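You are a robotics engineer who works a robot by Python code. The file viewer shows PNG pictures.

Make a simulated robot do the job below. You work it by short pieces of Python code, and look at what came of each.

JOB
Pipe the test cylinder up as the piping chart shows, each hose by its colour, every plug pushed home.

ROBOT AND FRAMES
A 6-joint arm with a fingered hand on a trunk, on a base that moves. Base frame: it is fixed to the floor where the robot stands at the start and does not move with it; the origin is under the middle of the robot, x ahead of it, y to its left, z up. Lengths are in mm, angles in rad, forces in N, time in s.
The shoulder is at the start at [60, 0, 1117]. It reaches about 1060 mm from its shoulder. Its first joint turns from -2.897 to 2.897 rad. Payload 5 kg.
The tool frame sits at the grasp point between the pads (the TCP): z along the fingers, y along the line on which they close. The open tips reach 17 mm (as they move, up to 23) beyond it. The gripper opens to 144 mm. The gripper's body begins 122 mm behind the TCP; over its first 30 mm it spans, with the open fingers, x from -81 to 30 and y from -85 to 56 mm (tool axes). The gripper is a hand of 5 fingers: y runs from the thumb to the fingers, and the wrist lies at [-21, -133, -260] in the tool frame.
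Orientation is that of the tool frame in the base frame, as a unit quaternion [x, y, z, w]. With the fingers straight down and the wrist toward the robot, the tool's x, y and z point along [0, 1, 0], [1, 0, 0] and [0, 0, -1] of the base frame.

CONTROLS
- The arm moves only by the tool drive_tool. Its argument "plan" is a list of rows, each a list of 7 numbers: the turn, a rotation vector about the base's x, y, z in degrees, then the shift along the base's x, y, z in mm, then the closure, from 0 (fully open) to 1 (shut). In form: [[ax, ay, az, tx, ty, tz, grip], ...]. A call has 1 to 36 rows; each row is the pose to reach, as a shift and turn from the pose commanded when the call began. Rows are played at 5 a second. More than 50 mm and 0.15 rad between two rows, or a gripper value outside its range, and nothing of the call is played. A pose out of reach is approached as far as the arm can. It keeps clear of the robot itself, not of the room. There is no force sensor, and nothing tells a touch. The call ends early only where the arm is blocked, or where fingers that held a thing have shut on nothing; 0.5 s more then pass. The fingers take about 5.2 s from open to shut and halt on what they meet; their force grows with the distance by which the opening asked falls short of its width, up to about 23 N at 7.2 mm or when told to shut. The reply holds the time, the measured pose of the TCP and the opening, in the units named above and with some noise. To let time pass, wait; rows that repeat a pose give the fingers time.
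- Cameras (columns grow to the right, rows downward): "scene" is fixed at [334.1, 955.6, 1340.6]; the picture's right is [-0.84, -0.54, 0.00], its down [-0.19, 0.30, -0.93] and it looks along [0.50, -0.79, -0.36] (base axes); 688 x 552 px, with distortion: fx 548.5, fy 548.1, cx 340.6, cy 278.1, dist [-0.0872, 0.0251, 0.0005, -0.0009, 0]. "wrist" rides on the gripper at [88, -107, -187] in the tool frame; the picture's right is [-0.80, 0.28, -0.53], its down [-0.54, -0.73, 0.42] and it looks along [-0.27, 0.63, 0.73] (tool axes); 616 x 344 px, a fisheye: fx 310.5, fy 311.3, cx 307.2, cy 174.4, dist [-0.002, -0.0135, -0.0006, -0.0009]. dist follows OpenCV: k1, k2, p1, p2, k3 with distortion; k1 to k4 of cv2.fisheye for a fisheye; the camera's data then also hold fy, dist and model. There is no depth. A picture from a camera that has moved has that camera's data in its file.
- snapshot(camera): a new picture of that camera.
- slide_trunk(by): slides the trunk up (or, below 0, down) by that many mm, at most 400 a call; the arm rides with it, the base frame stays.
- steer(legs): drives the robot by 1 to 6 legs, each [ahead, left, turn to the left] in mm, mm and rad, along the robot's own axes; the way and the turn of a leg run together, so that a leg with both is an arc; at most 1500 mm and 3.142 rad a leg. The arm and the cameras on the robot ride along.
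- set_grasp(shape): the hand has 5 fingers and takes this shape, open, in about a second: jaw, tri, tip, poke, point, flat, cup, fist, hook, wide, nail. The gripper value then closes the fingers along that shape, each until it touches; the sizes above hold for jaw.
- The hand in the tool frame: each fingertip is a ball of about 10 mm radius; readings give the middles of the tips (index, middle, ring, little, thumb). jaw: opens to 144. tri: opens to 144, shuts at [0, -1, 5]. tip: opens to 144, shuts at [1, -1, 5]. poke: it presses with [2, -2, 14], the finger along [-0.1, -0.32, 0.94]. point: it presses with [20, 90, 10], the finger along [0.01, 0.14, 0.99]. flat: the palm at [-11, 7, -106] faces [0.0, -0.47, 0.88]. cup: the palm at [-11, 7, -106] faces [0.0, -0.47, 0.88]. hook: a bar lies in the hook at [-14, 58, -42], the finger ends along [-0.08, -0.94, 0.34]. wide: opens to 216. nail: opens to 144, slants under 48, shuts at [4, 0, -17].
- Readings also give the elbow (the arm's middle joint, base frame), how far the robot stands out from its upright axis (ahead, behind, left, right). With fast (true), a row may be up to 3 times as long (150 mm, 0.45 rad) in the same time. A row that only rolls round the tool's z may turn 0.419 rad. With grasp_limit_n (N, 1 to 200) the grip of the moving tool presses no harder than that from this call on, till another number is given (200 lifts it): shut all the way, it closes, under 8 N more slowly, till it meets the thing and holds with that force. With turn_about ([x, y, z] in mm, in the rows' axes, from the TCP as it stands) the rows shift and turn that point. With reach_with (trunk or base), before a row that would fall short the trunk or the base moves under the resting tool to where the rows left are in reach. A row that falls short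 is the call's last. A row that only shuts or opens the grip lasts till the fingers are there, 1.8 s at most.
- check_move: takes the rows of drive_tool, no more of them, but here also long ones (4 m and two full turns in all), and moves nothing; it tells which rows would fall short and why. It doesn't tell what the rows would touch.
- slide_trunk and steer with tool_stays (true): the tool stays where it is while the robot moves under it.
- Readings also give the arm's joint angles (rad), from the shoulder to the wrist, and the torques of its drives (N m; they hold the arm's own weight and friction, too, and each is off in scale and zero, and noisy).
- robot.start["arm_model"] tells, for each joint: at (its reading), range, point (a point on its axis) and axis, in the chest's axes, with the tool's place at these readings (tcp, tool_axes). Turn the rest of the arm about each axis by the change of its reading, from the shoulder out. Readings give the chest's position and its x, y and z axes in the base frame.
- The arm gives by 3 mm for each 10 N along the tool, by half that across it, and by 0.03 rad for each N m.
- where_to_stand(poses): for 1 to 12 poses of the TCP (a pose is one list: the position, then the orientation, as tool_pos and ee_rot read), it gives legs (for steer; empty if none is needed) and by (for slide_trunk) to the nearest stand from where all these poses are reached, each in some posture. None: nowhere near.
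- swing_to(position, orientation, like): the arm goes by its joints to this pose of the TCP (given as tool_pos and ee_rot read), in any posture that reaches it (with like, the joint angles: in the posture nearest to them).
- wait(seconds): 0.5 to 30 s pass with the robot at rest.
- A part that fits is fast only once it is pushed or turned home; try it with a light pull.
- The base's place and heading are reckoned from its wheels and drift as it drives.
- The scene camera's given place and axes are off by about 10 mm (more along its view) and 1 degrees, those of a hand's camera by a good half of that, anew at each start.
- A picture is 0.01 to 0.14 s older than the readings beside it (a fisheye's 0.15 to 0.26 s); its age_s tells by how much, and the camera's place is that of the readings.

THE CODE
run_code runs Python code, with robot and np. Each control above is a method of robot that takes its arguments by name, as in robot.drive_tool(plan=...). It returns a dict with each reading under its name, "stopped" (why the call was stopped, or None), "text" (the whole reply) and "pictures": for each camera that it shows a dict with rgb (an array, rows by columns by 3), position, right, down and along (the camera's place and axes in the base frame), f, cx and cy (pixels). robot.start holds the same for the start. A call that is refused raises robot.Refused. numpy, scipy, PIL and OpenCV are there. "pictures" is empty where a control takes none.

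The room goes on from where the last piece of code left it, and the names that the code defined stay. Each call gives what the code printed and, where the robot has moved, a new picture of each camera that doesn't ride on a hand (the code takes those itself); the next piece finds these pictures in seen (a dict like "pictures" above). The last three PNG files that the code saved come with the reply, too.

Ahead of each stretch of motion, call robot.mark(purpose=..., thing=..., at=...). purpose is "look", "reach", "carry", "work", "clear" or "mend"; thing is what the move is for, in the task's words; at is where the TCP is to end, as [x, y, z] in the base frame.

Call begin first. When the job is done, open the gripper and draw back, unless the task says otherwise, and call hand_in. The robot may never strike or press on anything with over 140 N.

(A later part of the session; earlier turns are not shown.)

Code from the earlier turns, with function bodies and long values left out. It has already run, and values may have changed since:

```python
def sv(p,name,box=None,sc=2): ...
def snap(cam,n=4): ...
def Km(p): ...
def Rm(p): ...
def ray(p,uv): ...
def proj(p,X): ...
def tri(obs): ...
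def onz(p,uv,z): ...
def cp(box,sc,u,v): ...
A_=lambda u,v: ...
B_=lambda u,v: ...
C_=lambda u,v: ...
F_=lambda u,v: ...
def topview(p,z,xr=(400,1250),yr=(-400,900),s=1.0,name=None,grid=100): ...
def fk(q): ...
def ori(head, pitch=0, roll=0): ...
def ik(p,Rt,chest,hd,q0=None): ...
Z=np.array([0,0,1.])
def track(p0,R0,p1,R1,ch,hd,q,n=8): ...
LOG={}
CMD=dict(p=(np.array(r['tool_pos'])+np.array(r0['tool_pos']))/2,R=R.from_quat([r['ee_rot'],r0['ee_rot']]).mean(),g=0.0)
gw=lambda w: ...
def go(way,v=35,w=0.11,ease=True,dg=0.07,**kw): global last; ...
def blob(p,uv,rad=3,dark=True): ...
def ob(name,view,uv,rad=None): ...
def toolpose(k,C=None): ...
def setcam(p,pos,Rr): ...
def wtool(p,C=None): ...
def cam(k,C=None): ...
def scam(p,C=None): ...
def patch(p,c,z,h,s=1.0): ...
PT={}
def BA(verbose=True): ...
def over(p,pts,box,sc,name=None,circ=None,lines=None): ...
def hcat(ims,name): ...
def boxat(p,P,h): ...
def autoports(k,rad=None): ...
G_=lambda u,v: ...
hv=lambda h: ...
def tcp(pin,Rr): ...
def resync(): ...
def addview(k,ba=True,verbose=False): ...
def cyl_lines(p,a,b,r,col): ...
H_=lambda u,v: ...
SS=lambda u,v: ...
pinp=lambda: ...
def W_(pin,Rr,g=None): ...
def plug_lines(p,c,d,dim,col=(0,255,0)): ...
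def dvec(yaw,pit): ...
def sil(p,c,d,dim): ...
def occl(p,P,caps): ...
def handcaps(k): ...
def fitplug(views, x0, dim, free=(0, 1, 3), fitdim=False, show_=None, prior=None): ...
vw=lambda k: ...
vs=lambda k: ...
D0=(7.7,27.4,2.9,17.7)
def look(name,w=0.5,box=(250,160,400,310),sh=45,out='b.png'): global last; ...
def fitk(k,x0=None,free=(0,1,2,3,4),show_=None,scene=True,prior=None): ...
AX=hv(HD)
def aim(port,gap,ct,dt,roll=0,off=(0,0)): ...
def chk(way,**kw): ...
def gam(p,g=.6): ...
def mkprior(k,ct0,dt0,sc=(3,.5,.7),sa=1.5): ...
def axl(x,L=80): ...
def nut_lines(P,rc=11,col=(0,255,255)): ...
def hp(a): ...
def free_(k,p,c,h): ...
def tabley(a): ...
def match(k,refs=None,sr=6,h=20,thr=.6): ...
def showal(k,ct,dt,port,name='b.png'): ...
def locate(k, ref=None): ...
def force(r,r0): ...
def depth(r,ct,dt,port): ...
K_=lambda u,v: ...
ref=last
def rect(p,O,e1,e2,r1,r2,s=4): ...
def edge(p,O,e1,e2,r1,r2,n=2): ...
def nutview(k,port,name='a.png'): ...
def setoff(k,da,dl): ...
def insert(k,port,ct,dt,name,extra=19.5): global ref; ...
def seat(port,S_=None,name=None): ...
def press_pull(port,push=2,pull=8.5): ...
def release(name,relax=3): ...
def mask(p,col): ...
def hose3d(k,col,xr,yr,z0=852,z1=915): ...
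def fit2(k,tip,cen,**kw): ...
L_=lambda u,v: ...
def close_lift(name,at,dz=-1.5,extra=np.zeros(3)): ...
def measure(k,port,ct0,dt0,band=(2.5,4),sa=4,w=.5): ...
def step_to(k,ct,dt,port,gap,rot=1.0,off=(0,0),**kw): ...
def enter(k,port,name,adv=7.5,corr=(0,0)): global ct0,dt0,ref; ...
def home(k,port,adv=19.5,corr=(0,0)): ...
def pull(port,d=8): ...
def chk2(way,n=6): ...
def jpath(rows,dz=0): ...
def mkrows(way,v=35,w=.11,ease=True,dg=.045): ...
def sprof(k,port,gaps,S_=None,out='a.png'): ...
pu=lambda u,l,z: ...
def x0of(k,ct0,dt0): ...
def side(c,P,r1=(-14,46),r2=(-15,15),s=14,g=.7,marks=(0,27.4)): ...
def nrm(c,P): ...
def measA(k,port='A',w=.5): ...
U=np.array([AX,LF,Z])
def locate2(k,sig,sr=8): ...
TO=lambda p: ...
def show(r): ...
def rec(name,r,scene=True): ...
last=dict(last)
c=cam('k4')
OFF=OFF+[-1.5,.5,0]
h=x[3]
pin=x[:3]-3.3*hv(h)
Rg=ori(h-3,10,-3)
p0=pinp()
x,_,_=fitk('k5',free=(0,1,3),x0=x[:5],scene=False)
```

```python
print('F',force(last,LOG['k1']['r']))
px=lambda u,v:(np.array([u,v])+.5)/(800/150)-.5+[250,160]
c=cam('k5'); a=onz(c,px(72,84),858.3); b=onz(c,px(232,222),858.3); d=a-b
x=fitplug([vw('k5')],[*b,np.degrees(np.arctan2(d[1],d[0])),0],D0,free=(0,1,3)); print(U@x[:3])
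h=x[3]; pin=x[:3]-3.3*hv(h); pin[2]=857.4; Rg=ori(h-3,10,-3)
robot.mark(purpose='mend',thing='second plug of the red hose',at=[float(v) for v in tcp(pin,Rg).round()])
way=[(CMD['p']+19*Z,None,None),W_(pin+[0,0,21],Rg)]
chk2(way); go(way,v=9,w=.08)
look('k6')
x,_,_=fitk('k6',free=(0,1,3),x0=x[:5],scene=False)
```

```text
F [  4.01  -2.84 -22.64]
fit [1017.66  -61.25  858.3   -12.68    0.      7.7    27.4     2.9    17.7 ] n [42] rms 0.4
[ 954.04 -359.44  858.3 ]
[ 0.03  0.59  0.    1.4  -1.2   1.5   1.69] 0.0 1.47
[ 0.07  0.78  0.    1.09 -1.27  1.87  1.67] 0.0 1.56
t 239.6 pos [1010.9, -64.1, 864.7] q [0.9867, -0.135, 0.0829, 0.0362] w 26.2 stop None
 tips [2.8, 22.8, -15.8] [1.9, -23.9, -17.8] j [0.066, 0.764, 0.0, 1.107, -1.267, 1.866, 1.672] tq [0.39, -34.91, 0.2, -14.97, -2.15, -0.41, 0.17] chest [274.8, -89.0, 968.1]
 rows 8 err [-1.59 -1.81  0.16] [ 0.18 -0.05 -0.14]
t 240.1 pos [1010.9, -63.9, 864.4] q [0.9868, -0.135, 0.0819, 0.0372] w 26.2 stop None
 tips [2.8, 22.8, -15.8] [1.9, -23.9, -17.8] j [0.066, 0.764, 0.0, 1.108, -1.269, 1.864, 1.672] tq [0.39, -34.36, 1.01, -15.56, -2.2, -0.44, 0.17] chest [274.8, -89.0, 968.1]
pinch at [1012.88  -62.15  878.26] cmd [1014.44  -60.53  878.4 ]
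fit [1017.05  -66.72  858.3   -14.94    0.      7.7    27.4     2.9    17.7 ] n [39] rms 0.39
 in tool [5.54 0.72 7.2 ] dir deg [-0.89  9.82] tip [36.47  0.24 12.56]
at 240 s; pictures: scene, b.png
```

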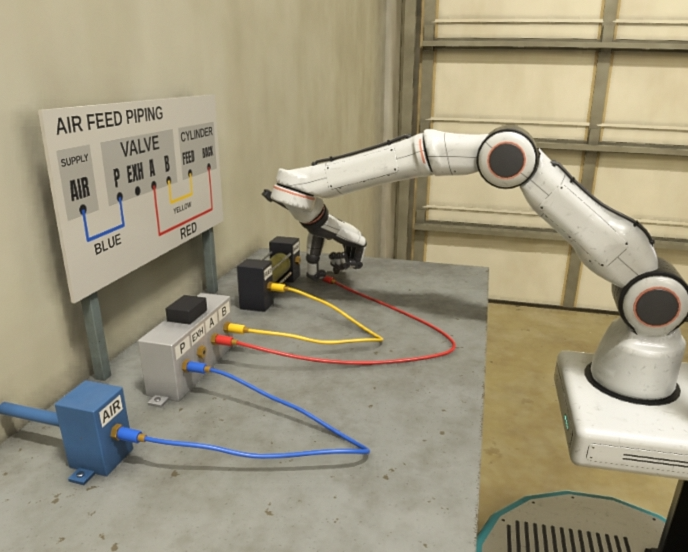

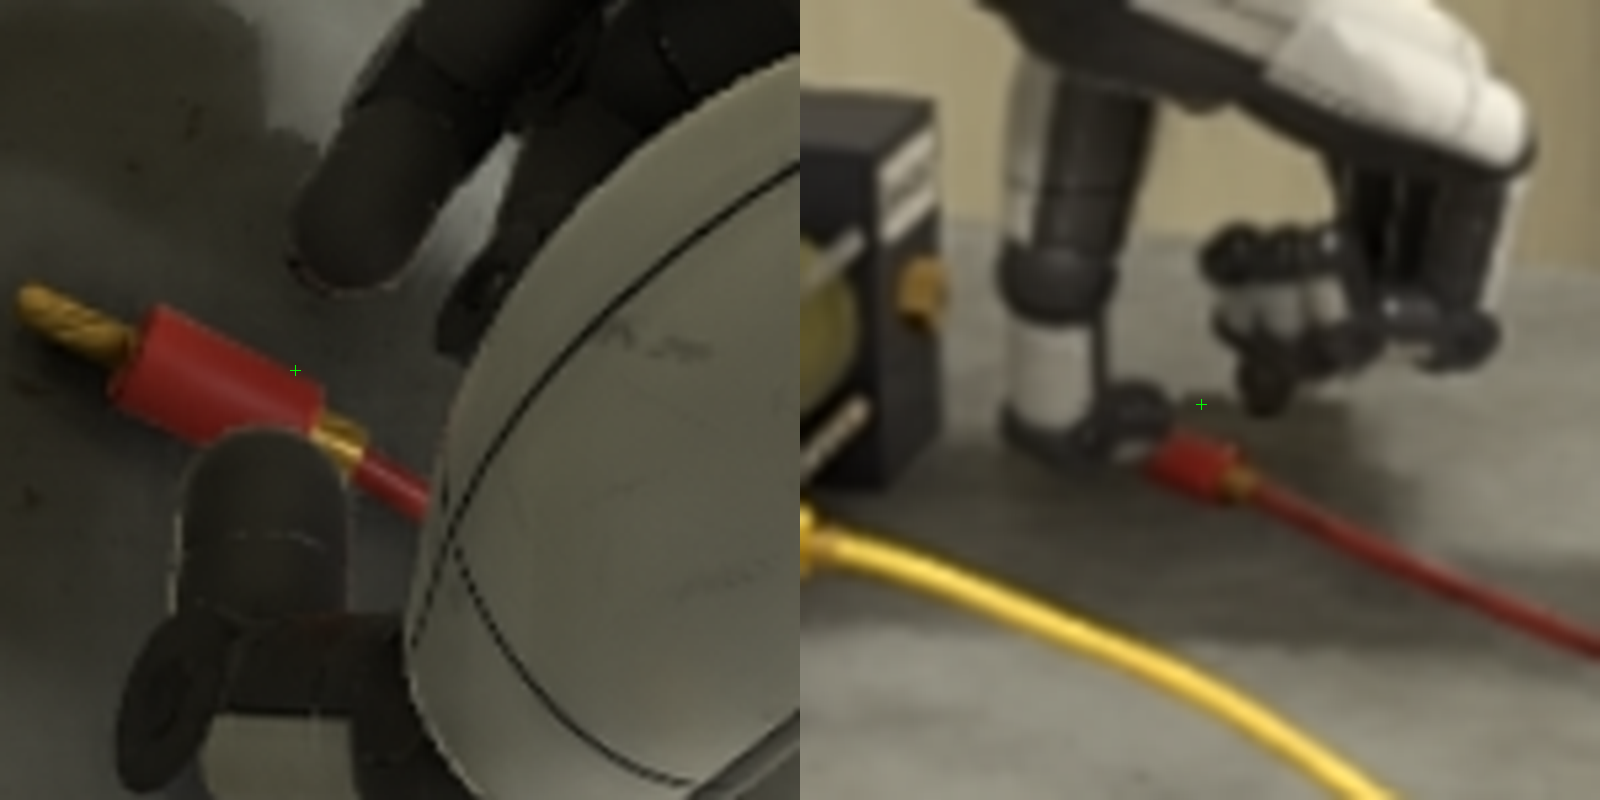

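```python
look('k6b',w=0,out=None)
x2,_,_=fitk('k6b',free=(0,1,3),x0=x[:5],scene=False)
print('moved',x2[:4]-x[:4]); assert np.linalg.norm(x2[:3]-x[:3])<3
x=x2; h=x[3]; pin=x[:3]-3.3*hv(h)+[.8,.8,0]; pin[2]=857.6; Rg=ori(h-3,10,-3)
robot.mark(purpose='reach',thing='second plug of the red hose',at=[float(v) for v in tcp(pin,Rg).round()])
go([W_(pin+[0,0,15],Rg),W_(pin,Rg)],v=7)
look('k7')
x,_,_=fitk('k7',free=(0,1,3),x0=x[:5],scene=False)
```

```text
pinch at [1012.88  -62.15  878.26] cmd [1014.44  -60.53  878.4 ]
fit [1017.03  -66.68  858.3   -15.2     0.      7.7    27.4     2.9    17.7 ] n [40] rms 0.48
 in tool [5.51 0.68 7.19] dir deg [-0.63  9.84] tip [36.44  0.33 12.56]
moved [-0.02  0.05  0.   -0.26]
t 241.1 pos [1011.3, -66.6, 844.7] q [0.9839, -0.155, 0.0799, 0.0402] w 26.2 stop None
 tips [2.8, 23.5, -15.8] [1.9, -23.9, -17.8] j [0.073, 0.805, 0.0, 1.091, -1.262, 1.873, 1.709] tq [0.45, -33.94, 1.76, -14.4, -1.93, -0.16, 0.0] chest [274.7, -89.0, 968.2]
 rows 4 err [-1.33  0.09  0.96] [-0.04  0.24  0.01]
t 241.6 pos [1011.3, -66.5, 844.9] q [0.9837, -0.156, 0.0799, 0.0392] w 25.6 stop None
 tips [2.8, 23.5, -15.8] [1.9, -23.9, -17.8] j [0.073, 0.805, 0.0, 1.091, -1.26, 1.873, 1.709] tq [0.83, -32.61, 0.2, -13.99, -1.96, -0.17, 0.01] chest [274.7, -89.0, 968.2]
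pinch at [1013.38  -64.84  858.75] cmd [1014.65  -65.01  857.6 ]
fit [1016.51  -65.55  858.3   -14.6     0.      7.7    27.4     2.9    17.7 ] n [37] rms 0.47
 in tool [  6.88  -1.83 -12.53] dir deg [-3.67  9.56] tip [37.78 -3.84 -7.31]
at 242 s; pictures: scene, b.png
```

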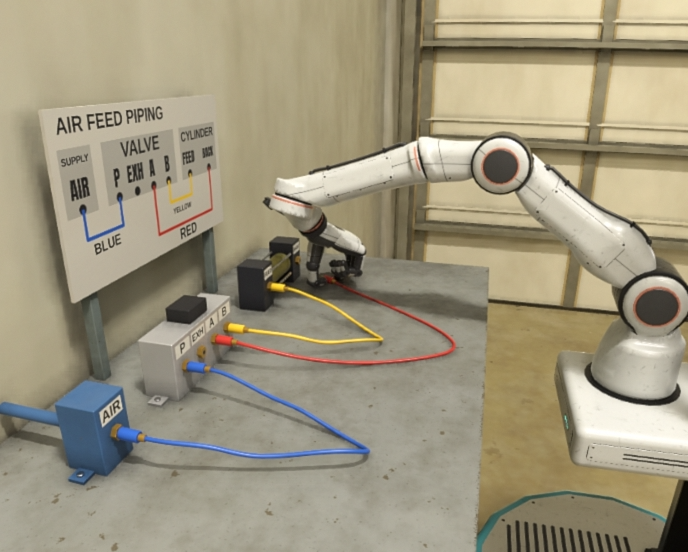

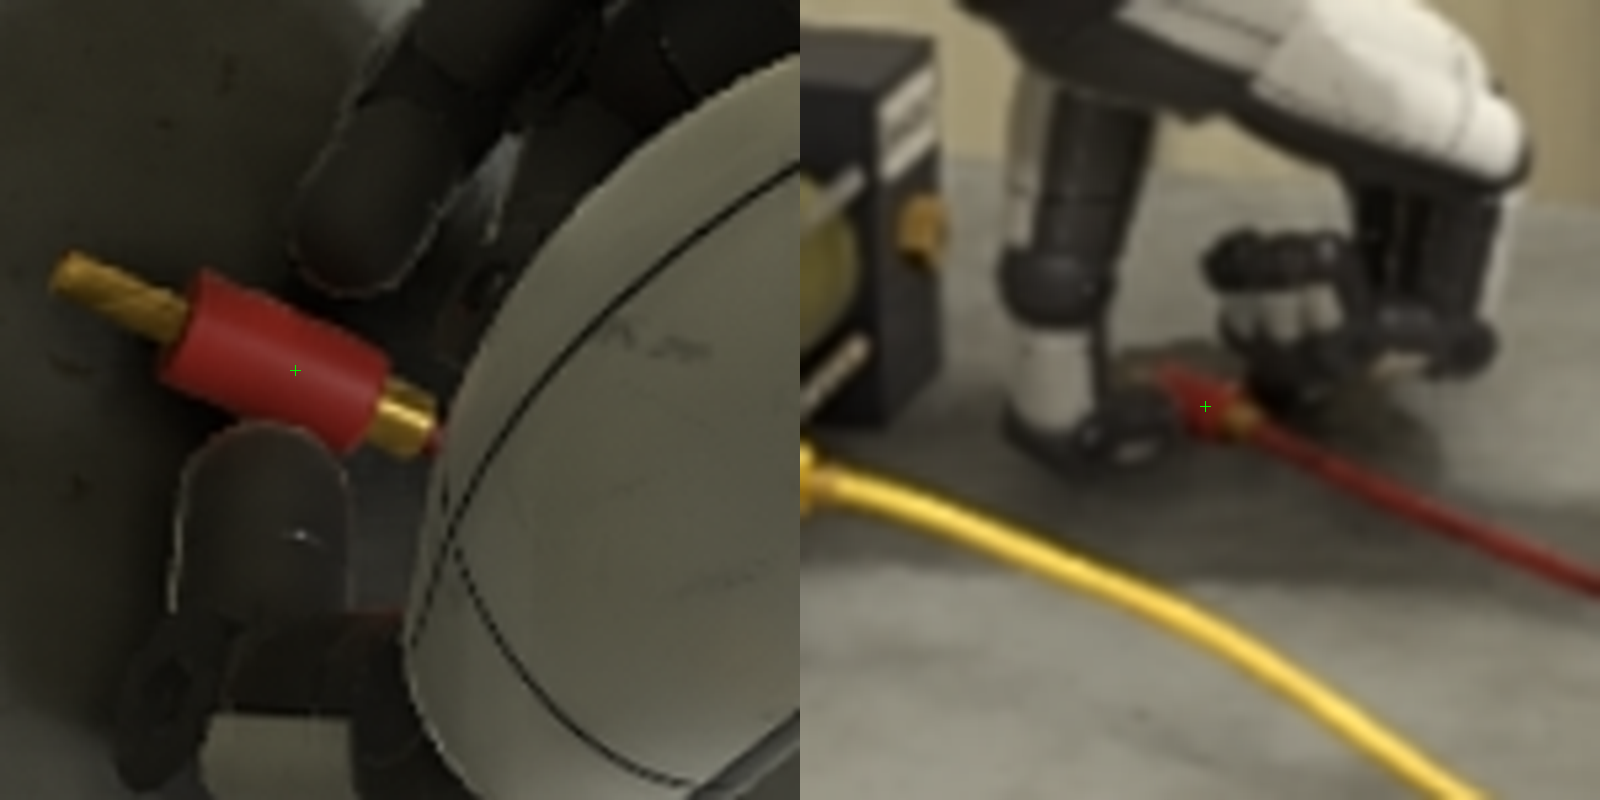

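```python
ct0=np.array([7.4,-2.5,-12.5]); dt0=np.array([.984,-.045,.172]); dt0/=np.linalg.norm(dt0)
close_lift('second plug of the red hose, to cylinder port BACK',aim('BACK',3,ct0,dt0,35)[0],dz=-1.6)
look('k8')
x,ct,dt=fitk('k8',x0=x0of('k8',ct0,dt0),show_='a.png',prior=mkprior('k8',ct0,dt0,sa=np.array([5,2.])))
```

```text
t 242.3 pos [1012.2, -66.4, 844.4] q [0.9838, -0.156, 0.0799, 0.0382] w 15.5 stop None
 tips [4.6, 15.9, -14.7] [4.1, -19.6, -17.9] j [0.073, 0.805, 0.0, 1.091, -1.258, 1.869, 1.71] tq [1.39, -31.31, 1.46, -13.0, -1.87, 0.01, 0.01] chest [274.6, -88.9, 968.2]
 rows 1 err [-0.43  0.29  2.26] [ 0.19  0.2  -0.08]
t 243.0 pos [1012.3, -67.7, 842.8] q [0.9837, -0.156, 0.0809, 0.0392] w 11.4 stop None
 tips [4.9, 12.6, -16.0] [3.3, -19.9, -19.3] j [0.073, 0.806, 0.0, 1.091, -1.26, 1.869, 1.71] tq [1.64, -32.06, 0.61, -13.84, -1.82, 0.01, -0.03] chest [274.6, -89.0, 968.1]
 rows 1 err [-0.33 -1.01  0.66] [ 0.06  0.1  -0.09]
t 243.9 pos [1011.0, -68.7, 858.4] q [0.9837, -0.156, 0.0799, 0.0392] w 7.6 stop None
 tips [5.0, 12.9, -14.8] [4.0, -18.4, -17.5] j [0.073, 0.792, 0.0, 1.077, -1.276, 1.902, 1.677] tq [-0.11, -33.95, 0.37, -15.52, -2.35, -0.17, 0.19] chest [274.8, -89.0, 968.1]
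 rows 2 err [-1.63 -2.01  0.26] [ 0.08  0.22 -0.09]
t 244.4 pos [1011.0, -68.6, 858.3] q [0.9837, -0.156, 0.0799, 0.0392] w 8.8 stop None
 tips [5.2, 13.3, -16.5] [4.0, -18.4, -17.5] j [0.073, 0.792, 0.0, 1.077, -1.276, 1.902, 1.677] tq [0.61, -35.0, 0.63, -14.46, -2.15, -0.29, 0.13] chest [274.8, -89.0, 968.1]
pinch at [1013.08  -66.92  872.15] cmd [1014.65  -65.01  872.  ]
fit [1017.29  -67.07  871.63  -14.5    -0.52    7.7    27.4     2.9    17.7 ] n [38, 9] rms 0.22
 in tool [  7.71  -2.71 -12.36] dir deg [-3.8 10.1] tip [38.56 -4.79 -6.86]
at 244 s; pictures: scene, b.png, a.png
```

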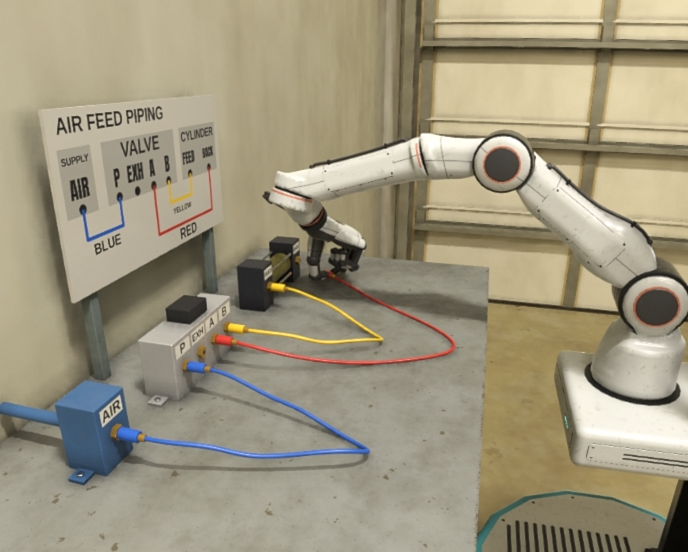

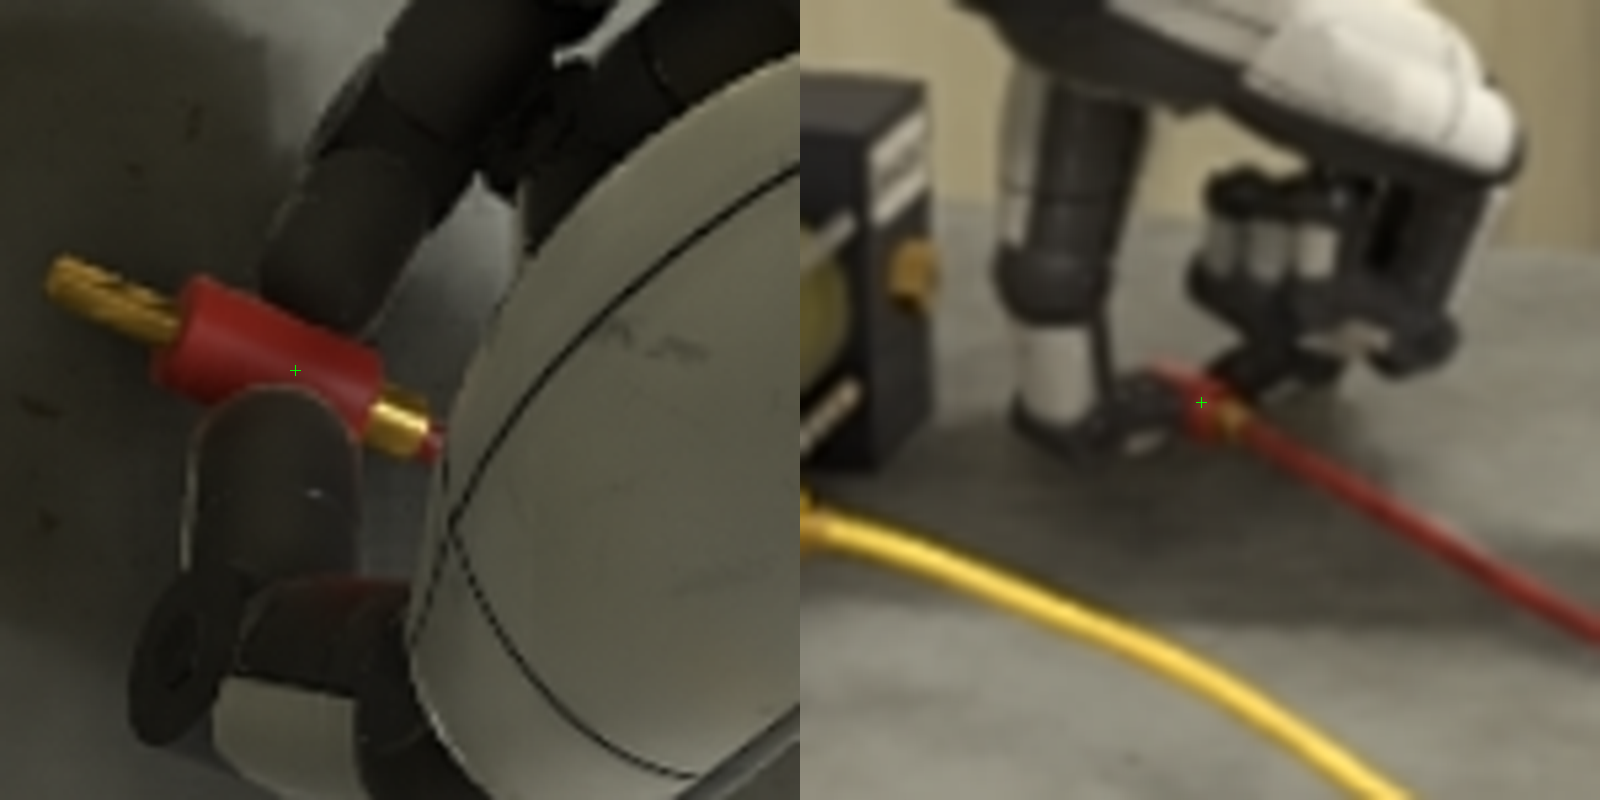

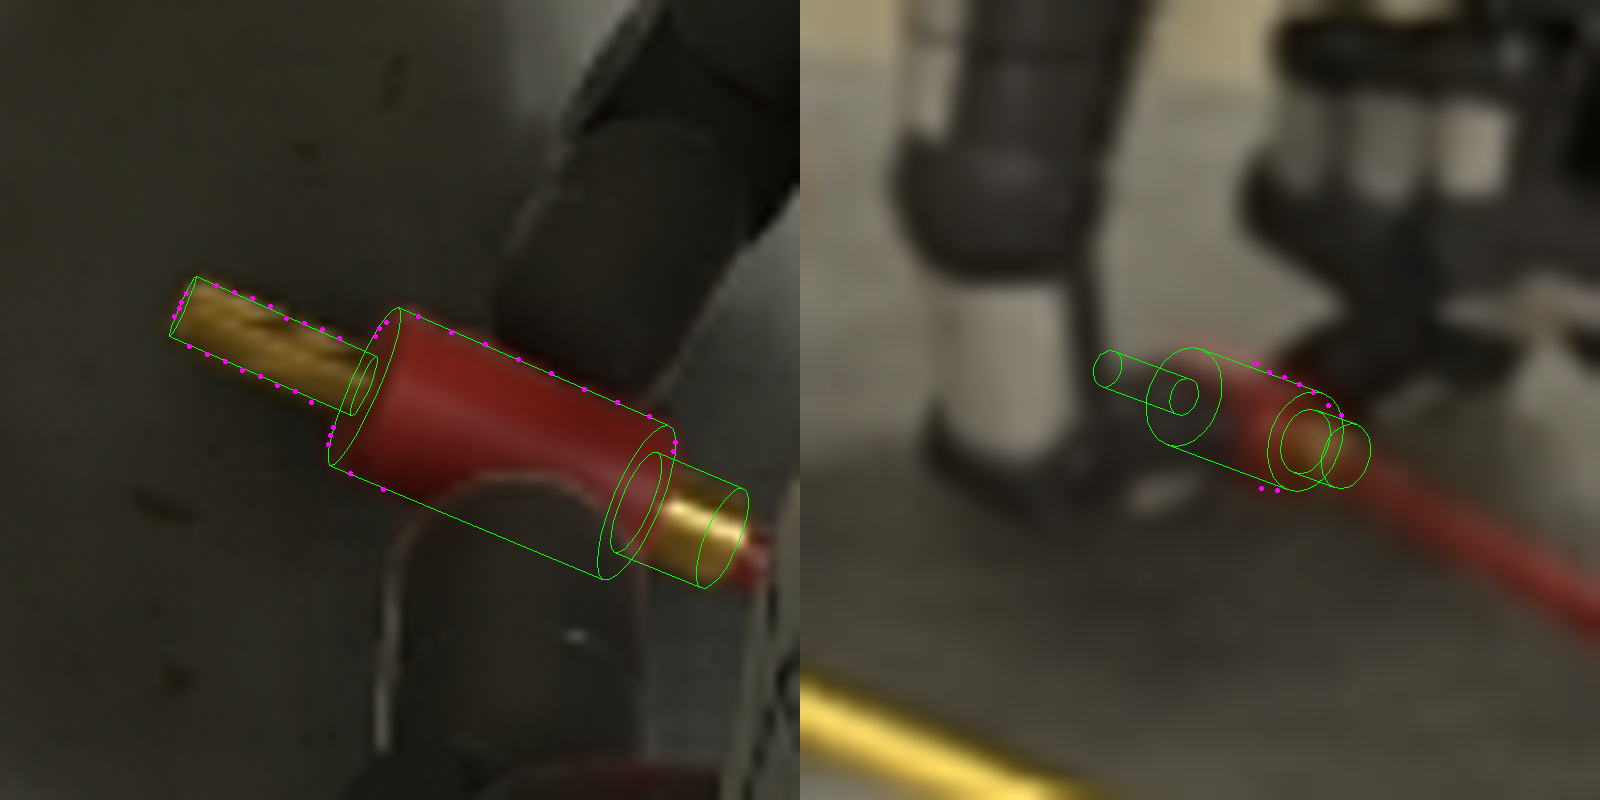

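```python
CMD['p']=CMD['p']+[-.8,-.7,0]
ct0=ct.copy(); dt0=np.array([.984,-.045,.174]); dt0/=np.linalg.norm(dt0)
p,Rr=aim('BACK',14,ct0,dt0,33,off=(0,-.4))
way=[W_(pu(951,-365,892),ori(0,10,12)),(p-14*AX,Rr,None),(p,Rr,None)]
rows,_=mkrows(way+[(p+40*AX,Rr,None)],7,.07,True,.07); t=robot.check_move(plan=rows)['text']; print(len(rows),t); assert t.startswith('every')
go(way,v=7,w=.07)
ct,dt,e=measure('k9','BACK',ct0,dt0,sa=np.array([4,1.5]))
sprof('k9','BACK',[-3,0,17,19,21,23,25,28,58,60],snap('scene',16))
```

```text
24 every row is in reach
fingertips at the last pose, as now bent (base frame): [[1081.0, -62.0, 893.0], [1060.0, -90.0, 956.0], [1037.0, -96.0, 962.0], [1019.0, -102.0, 967.0], [1074.0, -38.0, 912.0]]
t 248.0 pos [1038.2, -55.0, 885.7] q [0.9506, 0.0991, 0.0356, -0.292] w 7.4 stop None
 tips [4.3, 12.8, -15.7] [4.0, -18.4, -17.5] j [0.354, 0.651, 0.0, 1.143, -0.449, 1.435, 0.965] tq [0.37, -34.06, 0.89, -16.77, -0.27, -0.66, 0.09] chest [274.9, -89.4, 968.1]
 rows 17 err [ 1.27  0.13 -1.12] [ 0.11 -0.23  0.21]
t 248.6 pos [1037.0, -56.4, 885.7] q [0.9506, 0.0991, 0.0366, -0.292] w 7.4 stop None
 tips [4.3, 12.8, -15.7] [4.0, -18.4, -17.5] j [0.354, 0.653, 0.0, 1.14, -0.447, 1.435, 0.967] tq [-0.25, -33.68, 1.05, -17.42, -0.27, -0.35, 0.11] chest [274.8, -89.4, 968.1]
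pinch at [1040.24  -62.15  898.16] cmd [1040.23  -60.86  899.28]
nut edges [(-6.5, 127), (4.1, 82)]
fit [1042.76  -58.86  898.48   14.58    1.8     7.7    27.4     2.9    17.7 ] n [38, 32] rms 0.5
 in tool [  7.59  -2.84 -12.41] dir deg [-1.12  7.31] tip [38.73 -3.45 -8.41]
tip-port: along -15.1 left -1.4 up -0.4; yaw -2.6 pitch 1.8
dl -1.2000000000000002 commanded tip [-14.17  -1.38   0.5 ]
gap -3 edges -8.10 10.85 mid 1.38 w 18.95 6 -9
gap 0 edges -8.30 10.30 mid 1.00 w 18.60 5 -6
gap 17 edges -3.10 3.70 mid 0.30 w 6.80 9 -9
gap 19 edges -2.95 3.75 mid 0.40 w 6.70 9 -10
gap 21 edges -2.95 3.85 mid 0.45 w 6.80 10 -10
gap 23 edges -3.35 3.75 mid 0.20 w 7.10 9 -10
gap 25 edges -3.75 3.70 mid -0.02 w 7.45 8 -9
gap 28 edges -4.25 3.65 mid -0.30 w 7.90 6 -7
gap 58 edges -7.70 5.45 mid -1.12 w 13.15 9 -10
gap 60 edges -7.05 5.00 mid -1.02 w 12.05 9 -10
n -0.3402030332894651 0.9403520065064184
at 249 s; pictures: scene, b.png, c.png, a.png
```

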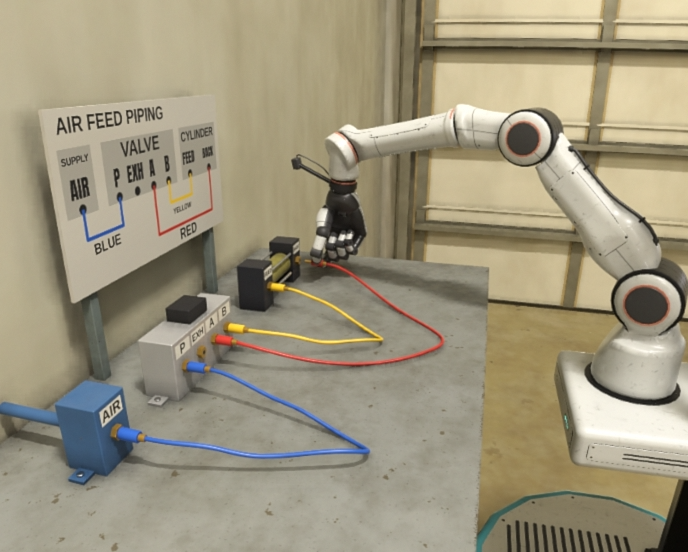

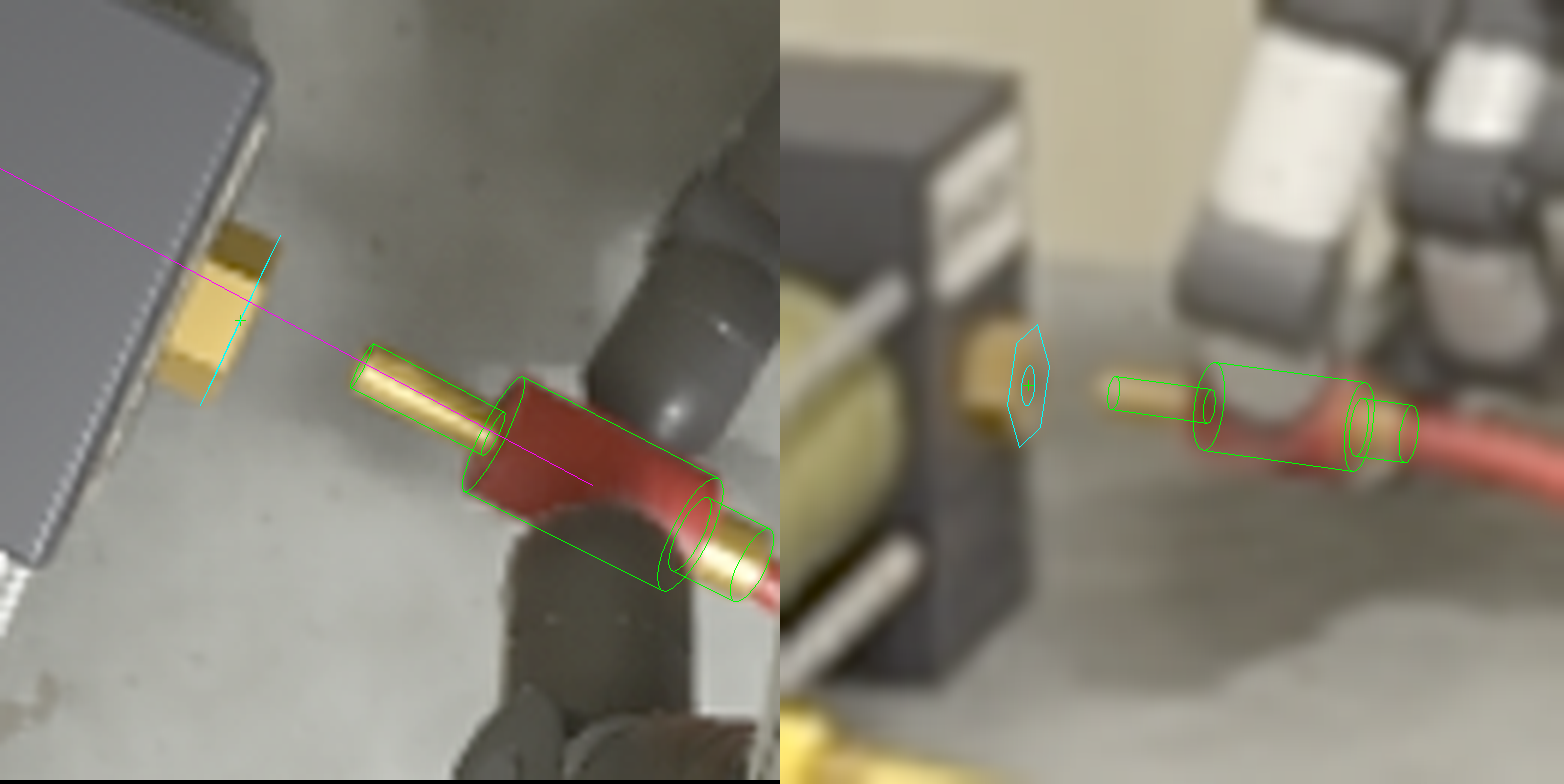

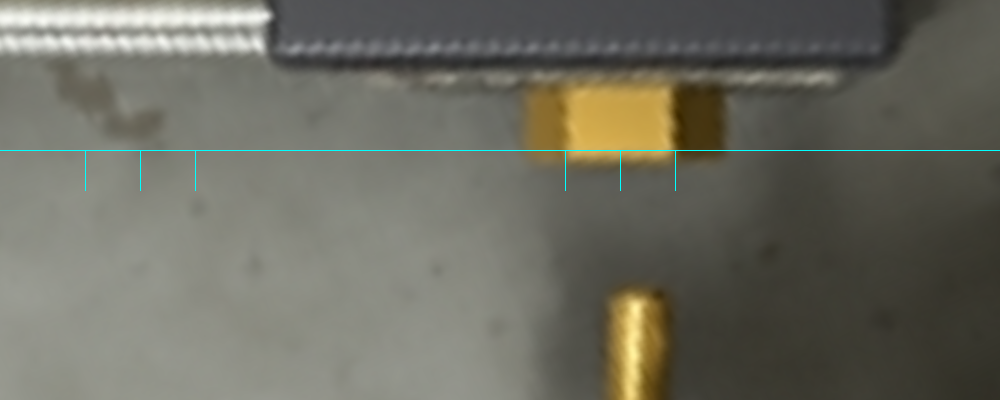

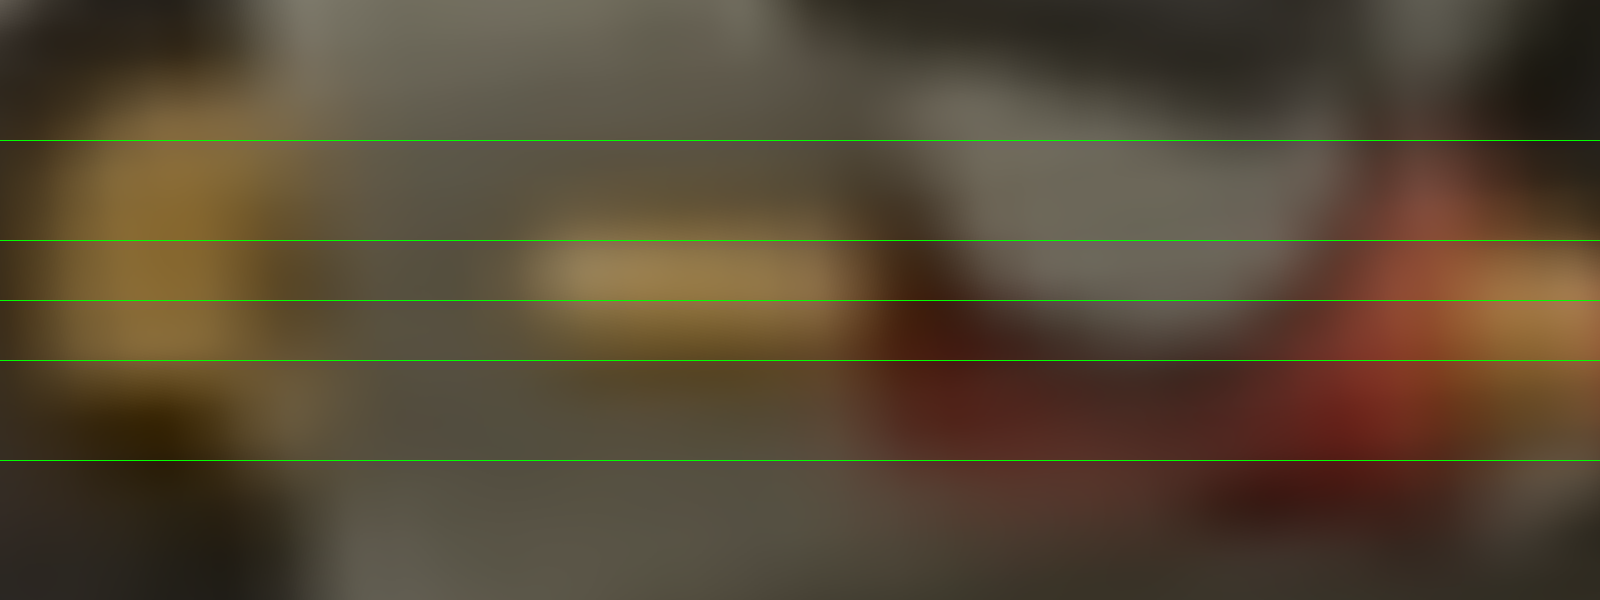

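```python
S=snap('scene',16); sprof('k9','FEED',[-5,-3,8,14,20,32],S)
step_to('k9',ct,dt,'BACK',4.8,rot=.75,off=(0,.4))
ct,dt,e=measure('k10','BACK',ct,dt,sa=np.array([4,1.5]))
sprof('k10','BACK',[-5,-3,0,7,9,11,13,15,17,48,50,53,55],snap('scene',20))
```

```text
gap -5 edges -6.20 9.95 mid 1.88 w 16.15 10 -13
gap -3 edges -6.15 9.50 mid 1.68 w 15.65 12 -15
gap 8 edges -6.70 8.70 mid 1.00 w 15.40 23 -28
gap 14 edges -6.75 8.20 mid 0.73 w 14.95 22 -27
gap 20 edges -7.00 8.20 mid 0.60 w 15.20 23 -27
gap 32 edges -4.65 4.60 mid -0.02 w 9.25 14 -15
n -0.391964102068785 0.919980512124801
t 249.7 pos [1047.6, -52.1, 887.8] q [0.9502, 0.1101, 0.0196, -0.2909] w 7.8 stop None
 tips [4.3, 12.8, -15.7] [4.0, -18.4, -17.5] j [0.349, 0.714, 0.0, 1.031, -0.483, 1.524, 0.902] tq [0.31, -34.97, 0.41, -16.11, -0.21, -0.69, 0.05] chest [274.9, -89.4, 968.1]
 rows 3 err [ 1.32  0.02 -0.71] [ 0.18 -0.15 -0.03]
t 250.3 pos [1047.6, -52.2, 888.0] q [0.9503, 0.1091, 0.0206, -0.291] w 7.8 stop None
 tips [4.3, 12.8, -15.7] [4.0, -18.4, -17.5] j [0.349, 0.712, 0.0, 1.033, -0.482, 1.522, 0.904] tq [0.39, -35.73, 0.87, -17.02, -0.23, -0.62, 0.17] chest [274.9, -89.4, 968.1]
pinch at [1051.32  -57.78  900.41] cmd [1050.05  -57.64  900.93]
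nut edges [(-6.3, 177), (4.3, 90)]
fit [1053.19  -54.88  900.4    17.05    1.64    7.7    27.4     2.9    17.7 ] n [38, 28] rms 0.46
 in tool [  6.88  -2.6  -12.38] dir deg [-2.41  6.62] tip [38.04 -3.93 -8.76]
tip-port: along -4.0 left 0.7 up 1.4; yaw -0.2 pitch 1.6
dl -1.0 commanded tip [-4.54  0.27  1.8 ]
gap -5 edges -6.00 10.45 mid 2.23 w 16.45 6 -10
gap -3 edges -8.15 10.65 mid 1.25 w 18.80 5 -9
gap 0 edges -8.80 10.30 mid 0.75 w 19.10 4 -6
gap 7 edges -2.00 4.90 mid 1.45 w 6.90 7 -8
gap 9 edges -2.40 4.95 mid 1.28 w 7.35 7 -8
gap 11 edges -2.30 5.10 mid 1.40 w 7.40 7 -7
gap 13 edges -2.20 5.10 mid 1.45 w 7.30 7 -7
gap 15 edges -2.40 5.05 mid 1.33 w 7.45 7 -7
gap 17 edges -2.85 4.95 mid 1.05 w 7.80 5 -6
gap 48 edges -5.20 7.65 mid 1.23 w 12.85 10 -10
gap 50 edges -4.20 7.30 mid 1.55 w 11.50 10 -11
gap 53 edges -3.80 5.95 mid 1.08 w 9.75 12 -12
gap 55 edges -3.60 5.55 mid 0.98 w 9.15 12 -13
n -0.3402030332894651 0.9403520065064184
at 250 s; pictures: scene, b.png, c.png, a.png
```

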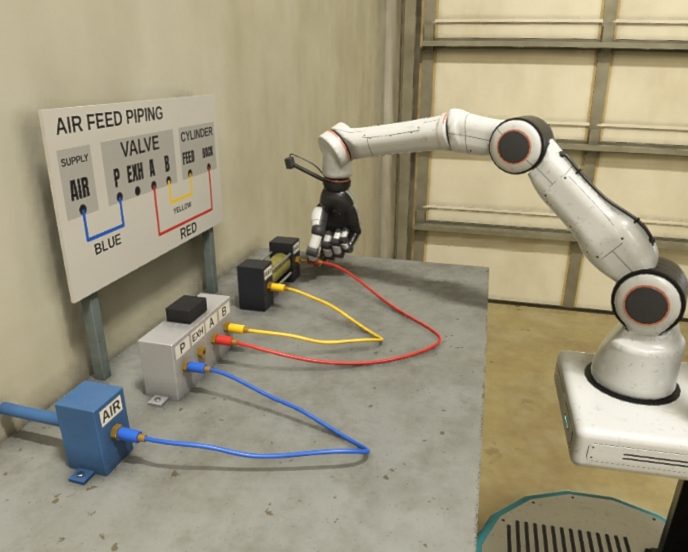

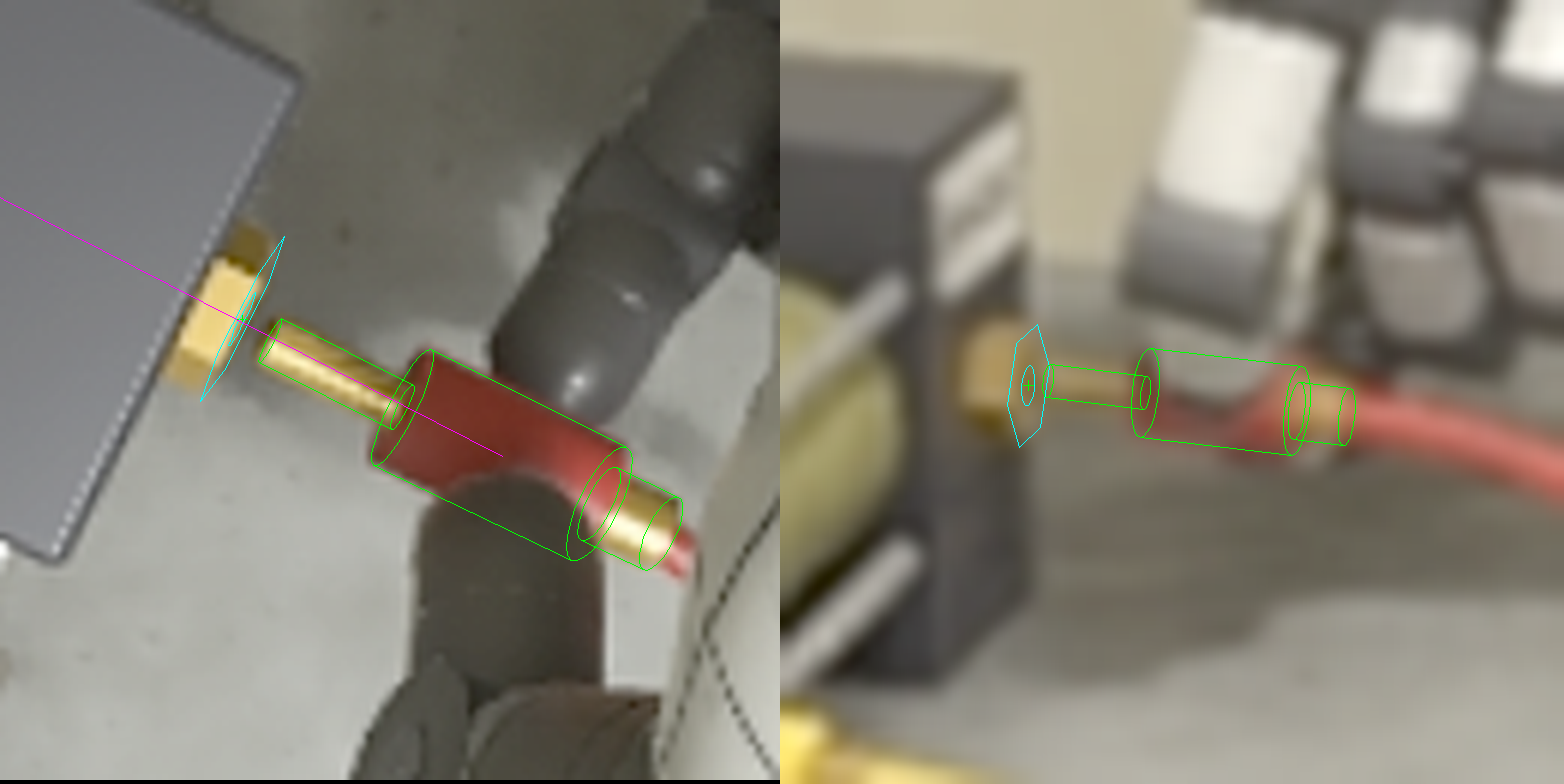

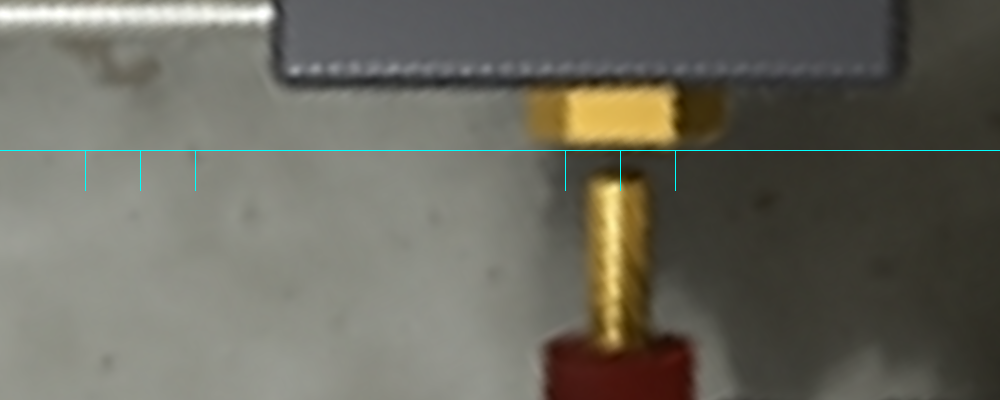

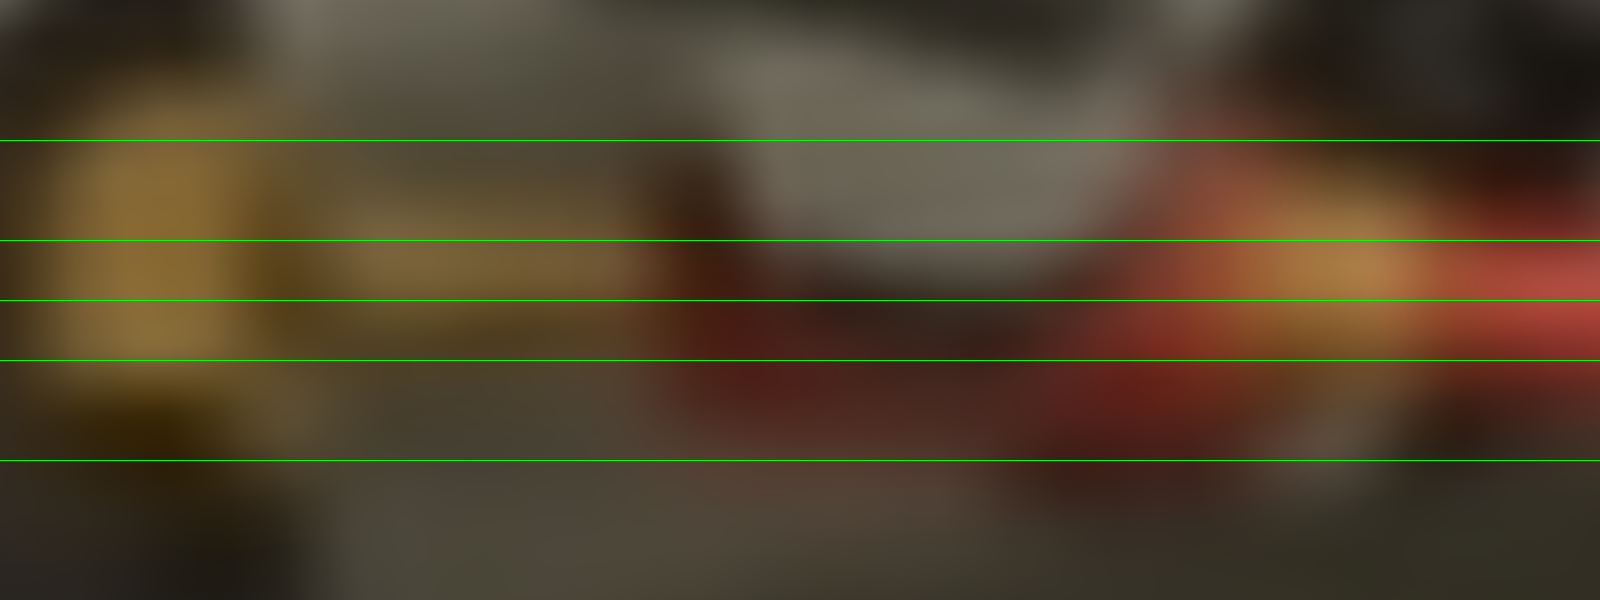

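```python
enter('k11','BACK','red plug into cylinder port BACK',adv=7,corr=(-.5,-.8))
side(cam('k11'),PT['BACK'],s=20).save('a.png')
```

```text
t 251.1 pos [1052.3, -50.5, 887.9] q [0.9502, 0.1101, 0.0196, -0.2909] w 7.8 stop None
 tips [4.3, 12.8, -15.7] [4.0, -18.4, -17.5] j [0.347, 0.737, 0.0, 0.997, -0.489, 1.539, 0.899] tq [0.64, -35.54, 1.1, -17.4, -0.3, -0.55, 0.04] chest [275.0, -89.4, 968.1]
 rows 3 err [-0.81  0.03  0.19] [ 0.18 -0.15 -0.03]
F [-0.88 -0.08  0.76] [ 1.65 -0.01  1.3 ]
pinch at [1056.02  -56.08  900.31] cmd [1056.88  -56.05  900.13]
tip-port: along 1.6 left -0.1 up 1.3; yaw -0.1 pitch 1.6
at 252 s; pictures: scene, b.png, a.png
```

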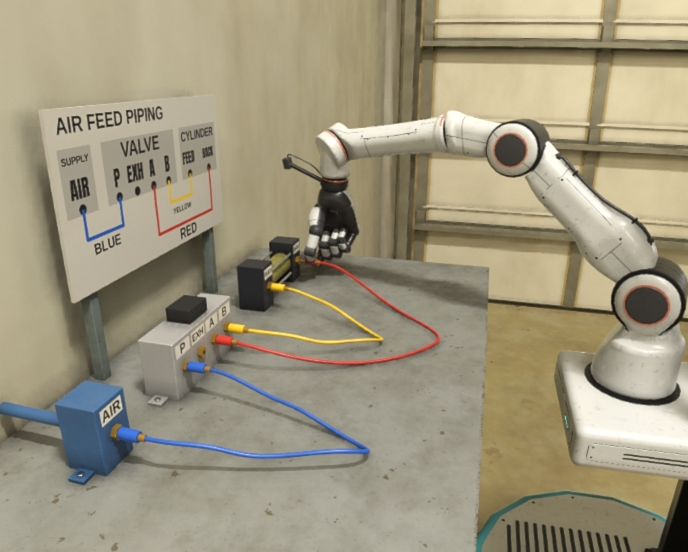

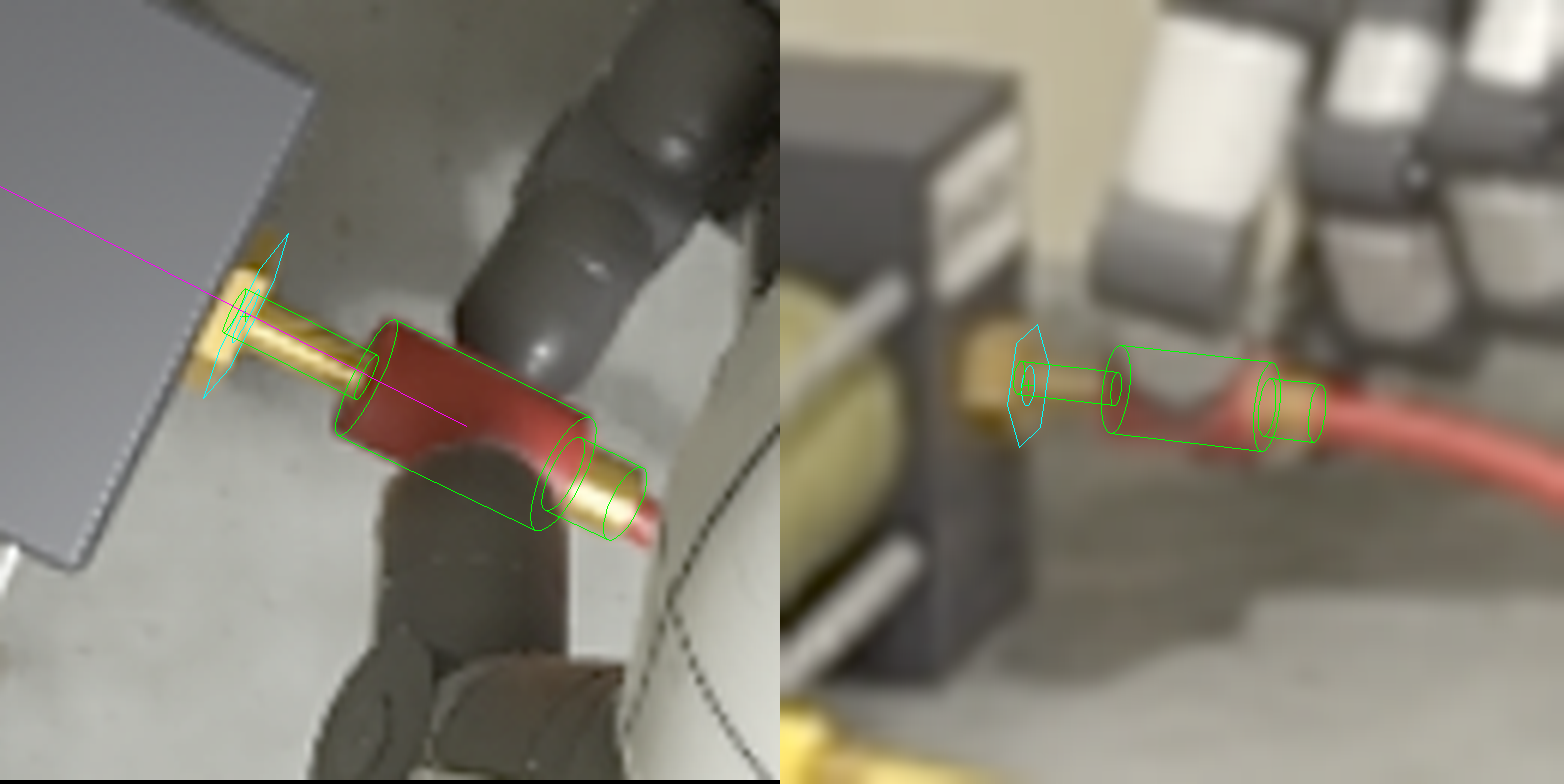

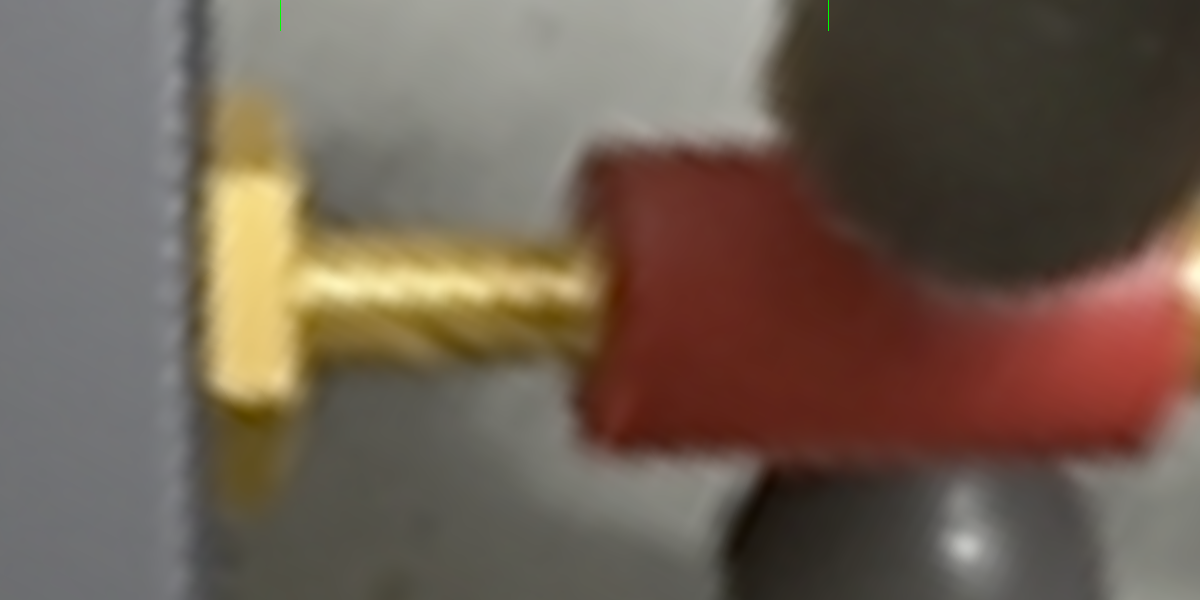

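```python
r=go([(CMD['p']+4*AX,None,None)],v=2.1,ease=False); F=force(r,ref); print('F',F,depth(r,ct0,dt0,'BACK'))
if F[0]<4.5:
    home('k12','BACK',adv=17.5); side(cam('k12'),PT['BACK'],s=20).save('c.png')
else:
    look('k12',w=0,out=None); showal('k12',ct0,dt0,'BACK')
```

```text
t 252.6 pos [1056.9, -50.3, 887.1] q [0.9503, 0.1091, 0.0196, -0.291] w 7.9 stop None
 tips [4.3, 12.8, -15.7] [3.3, -17.4, -17.8] j [0.344, 0.754, 0.0, 0.97, -0.494, 1.552, 0.897] tq [-0.62, -36.71, 0.85, -18.04, 0.19, -1.22, 0.3] chest [274.0, -89.7, 967.4]
 rows 2 err [-0.03 -0.95 -0.61] [ 0.19 -0.11 -0.14]
F [4.06 0.22 0.21] [ 6.1  -1.25  0.48]
t 254.1 pos [1072.3, -45.9, 889.0] q [0.9503, 0.1081, 0.0226, -0.291] w 6.4 stop None
 tips [5.5, 11.9, -15.8] [1.0, -16.5, -19.1] j [0.339, 0.815, 0.0, 0.864, -0.517, 1.607, 0.881] tq [-3.35, -35.69, 0.67, -20.0, 1.19, -2.73, 0.72] chest [273.1, -89.8, 967.9]
 rows 6 err [-1.35 -1.73  1.29] [ 0.23 -0.41 -0.34]
F [15.37  0.7  -1.89] [22.02 -1.72  2.57]
pinch at [1075.97  -51.51  901.41] cmd [1077.42  -49.69  900.13]
tip-port: along 22.0 left -1.8 up 2.5; yaw -0.4 pitch 1.8
at 254 s; pictures: scene, b.png, a.png, c.png
```

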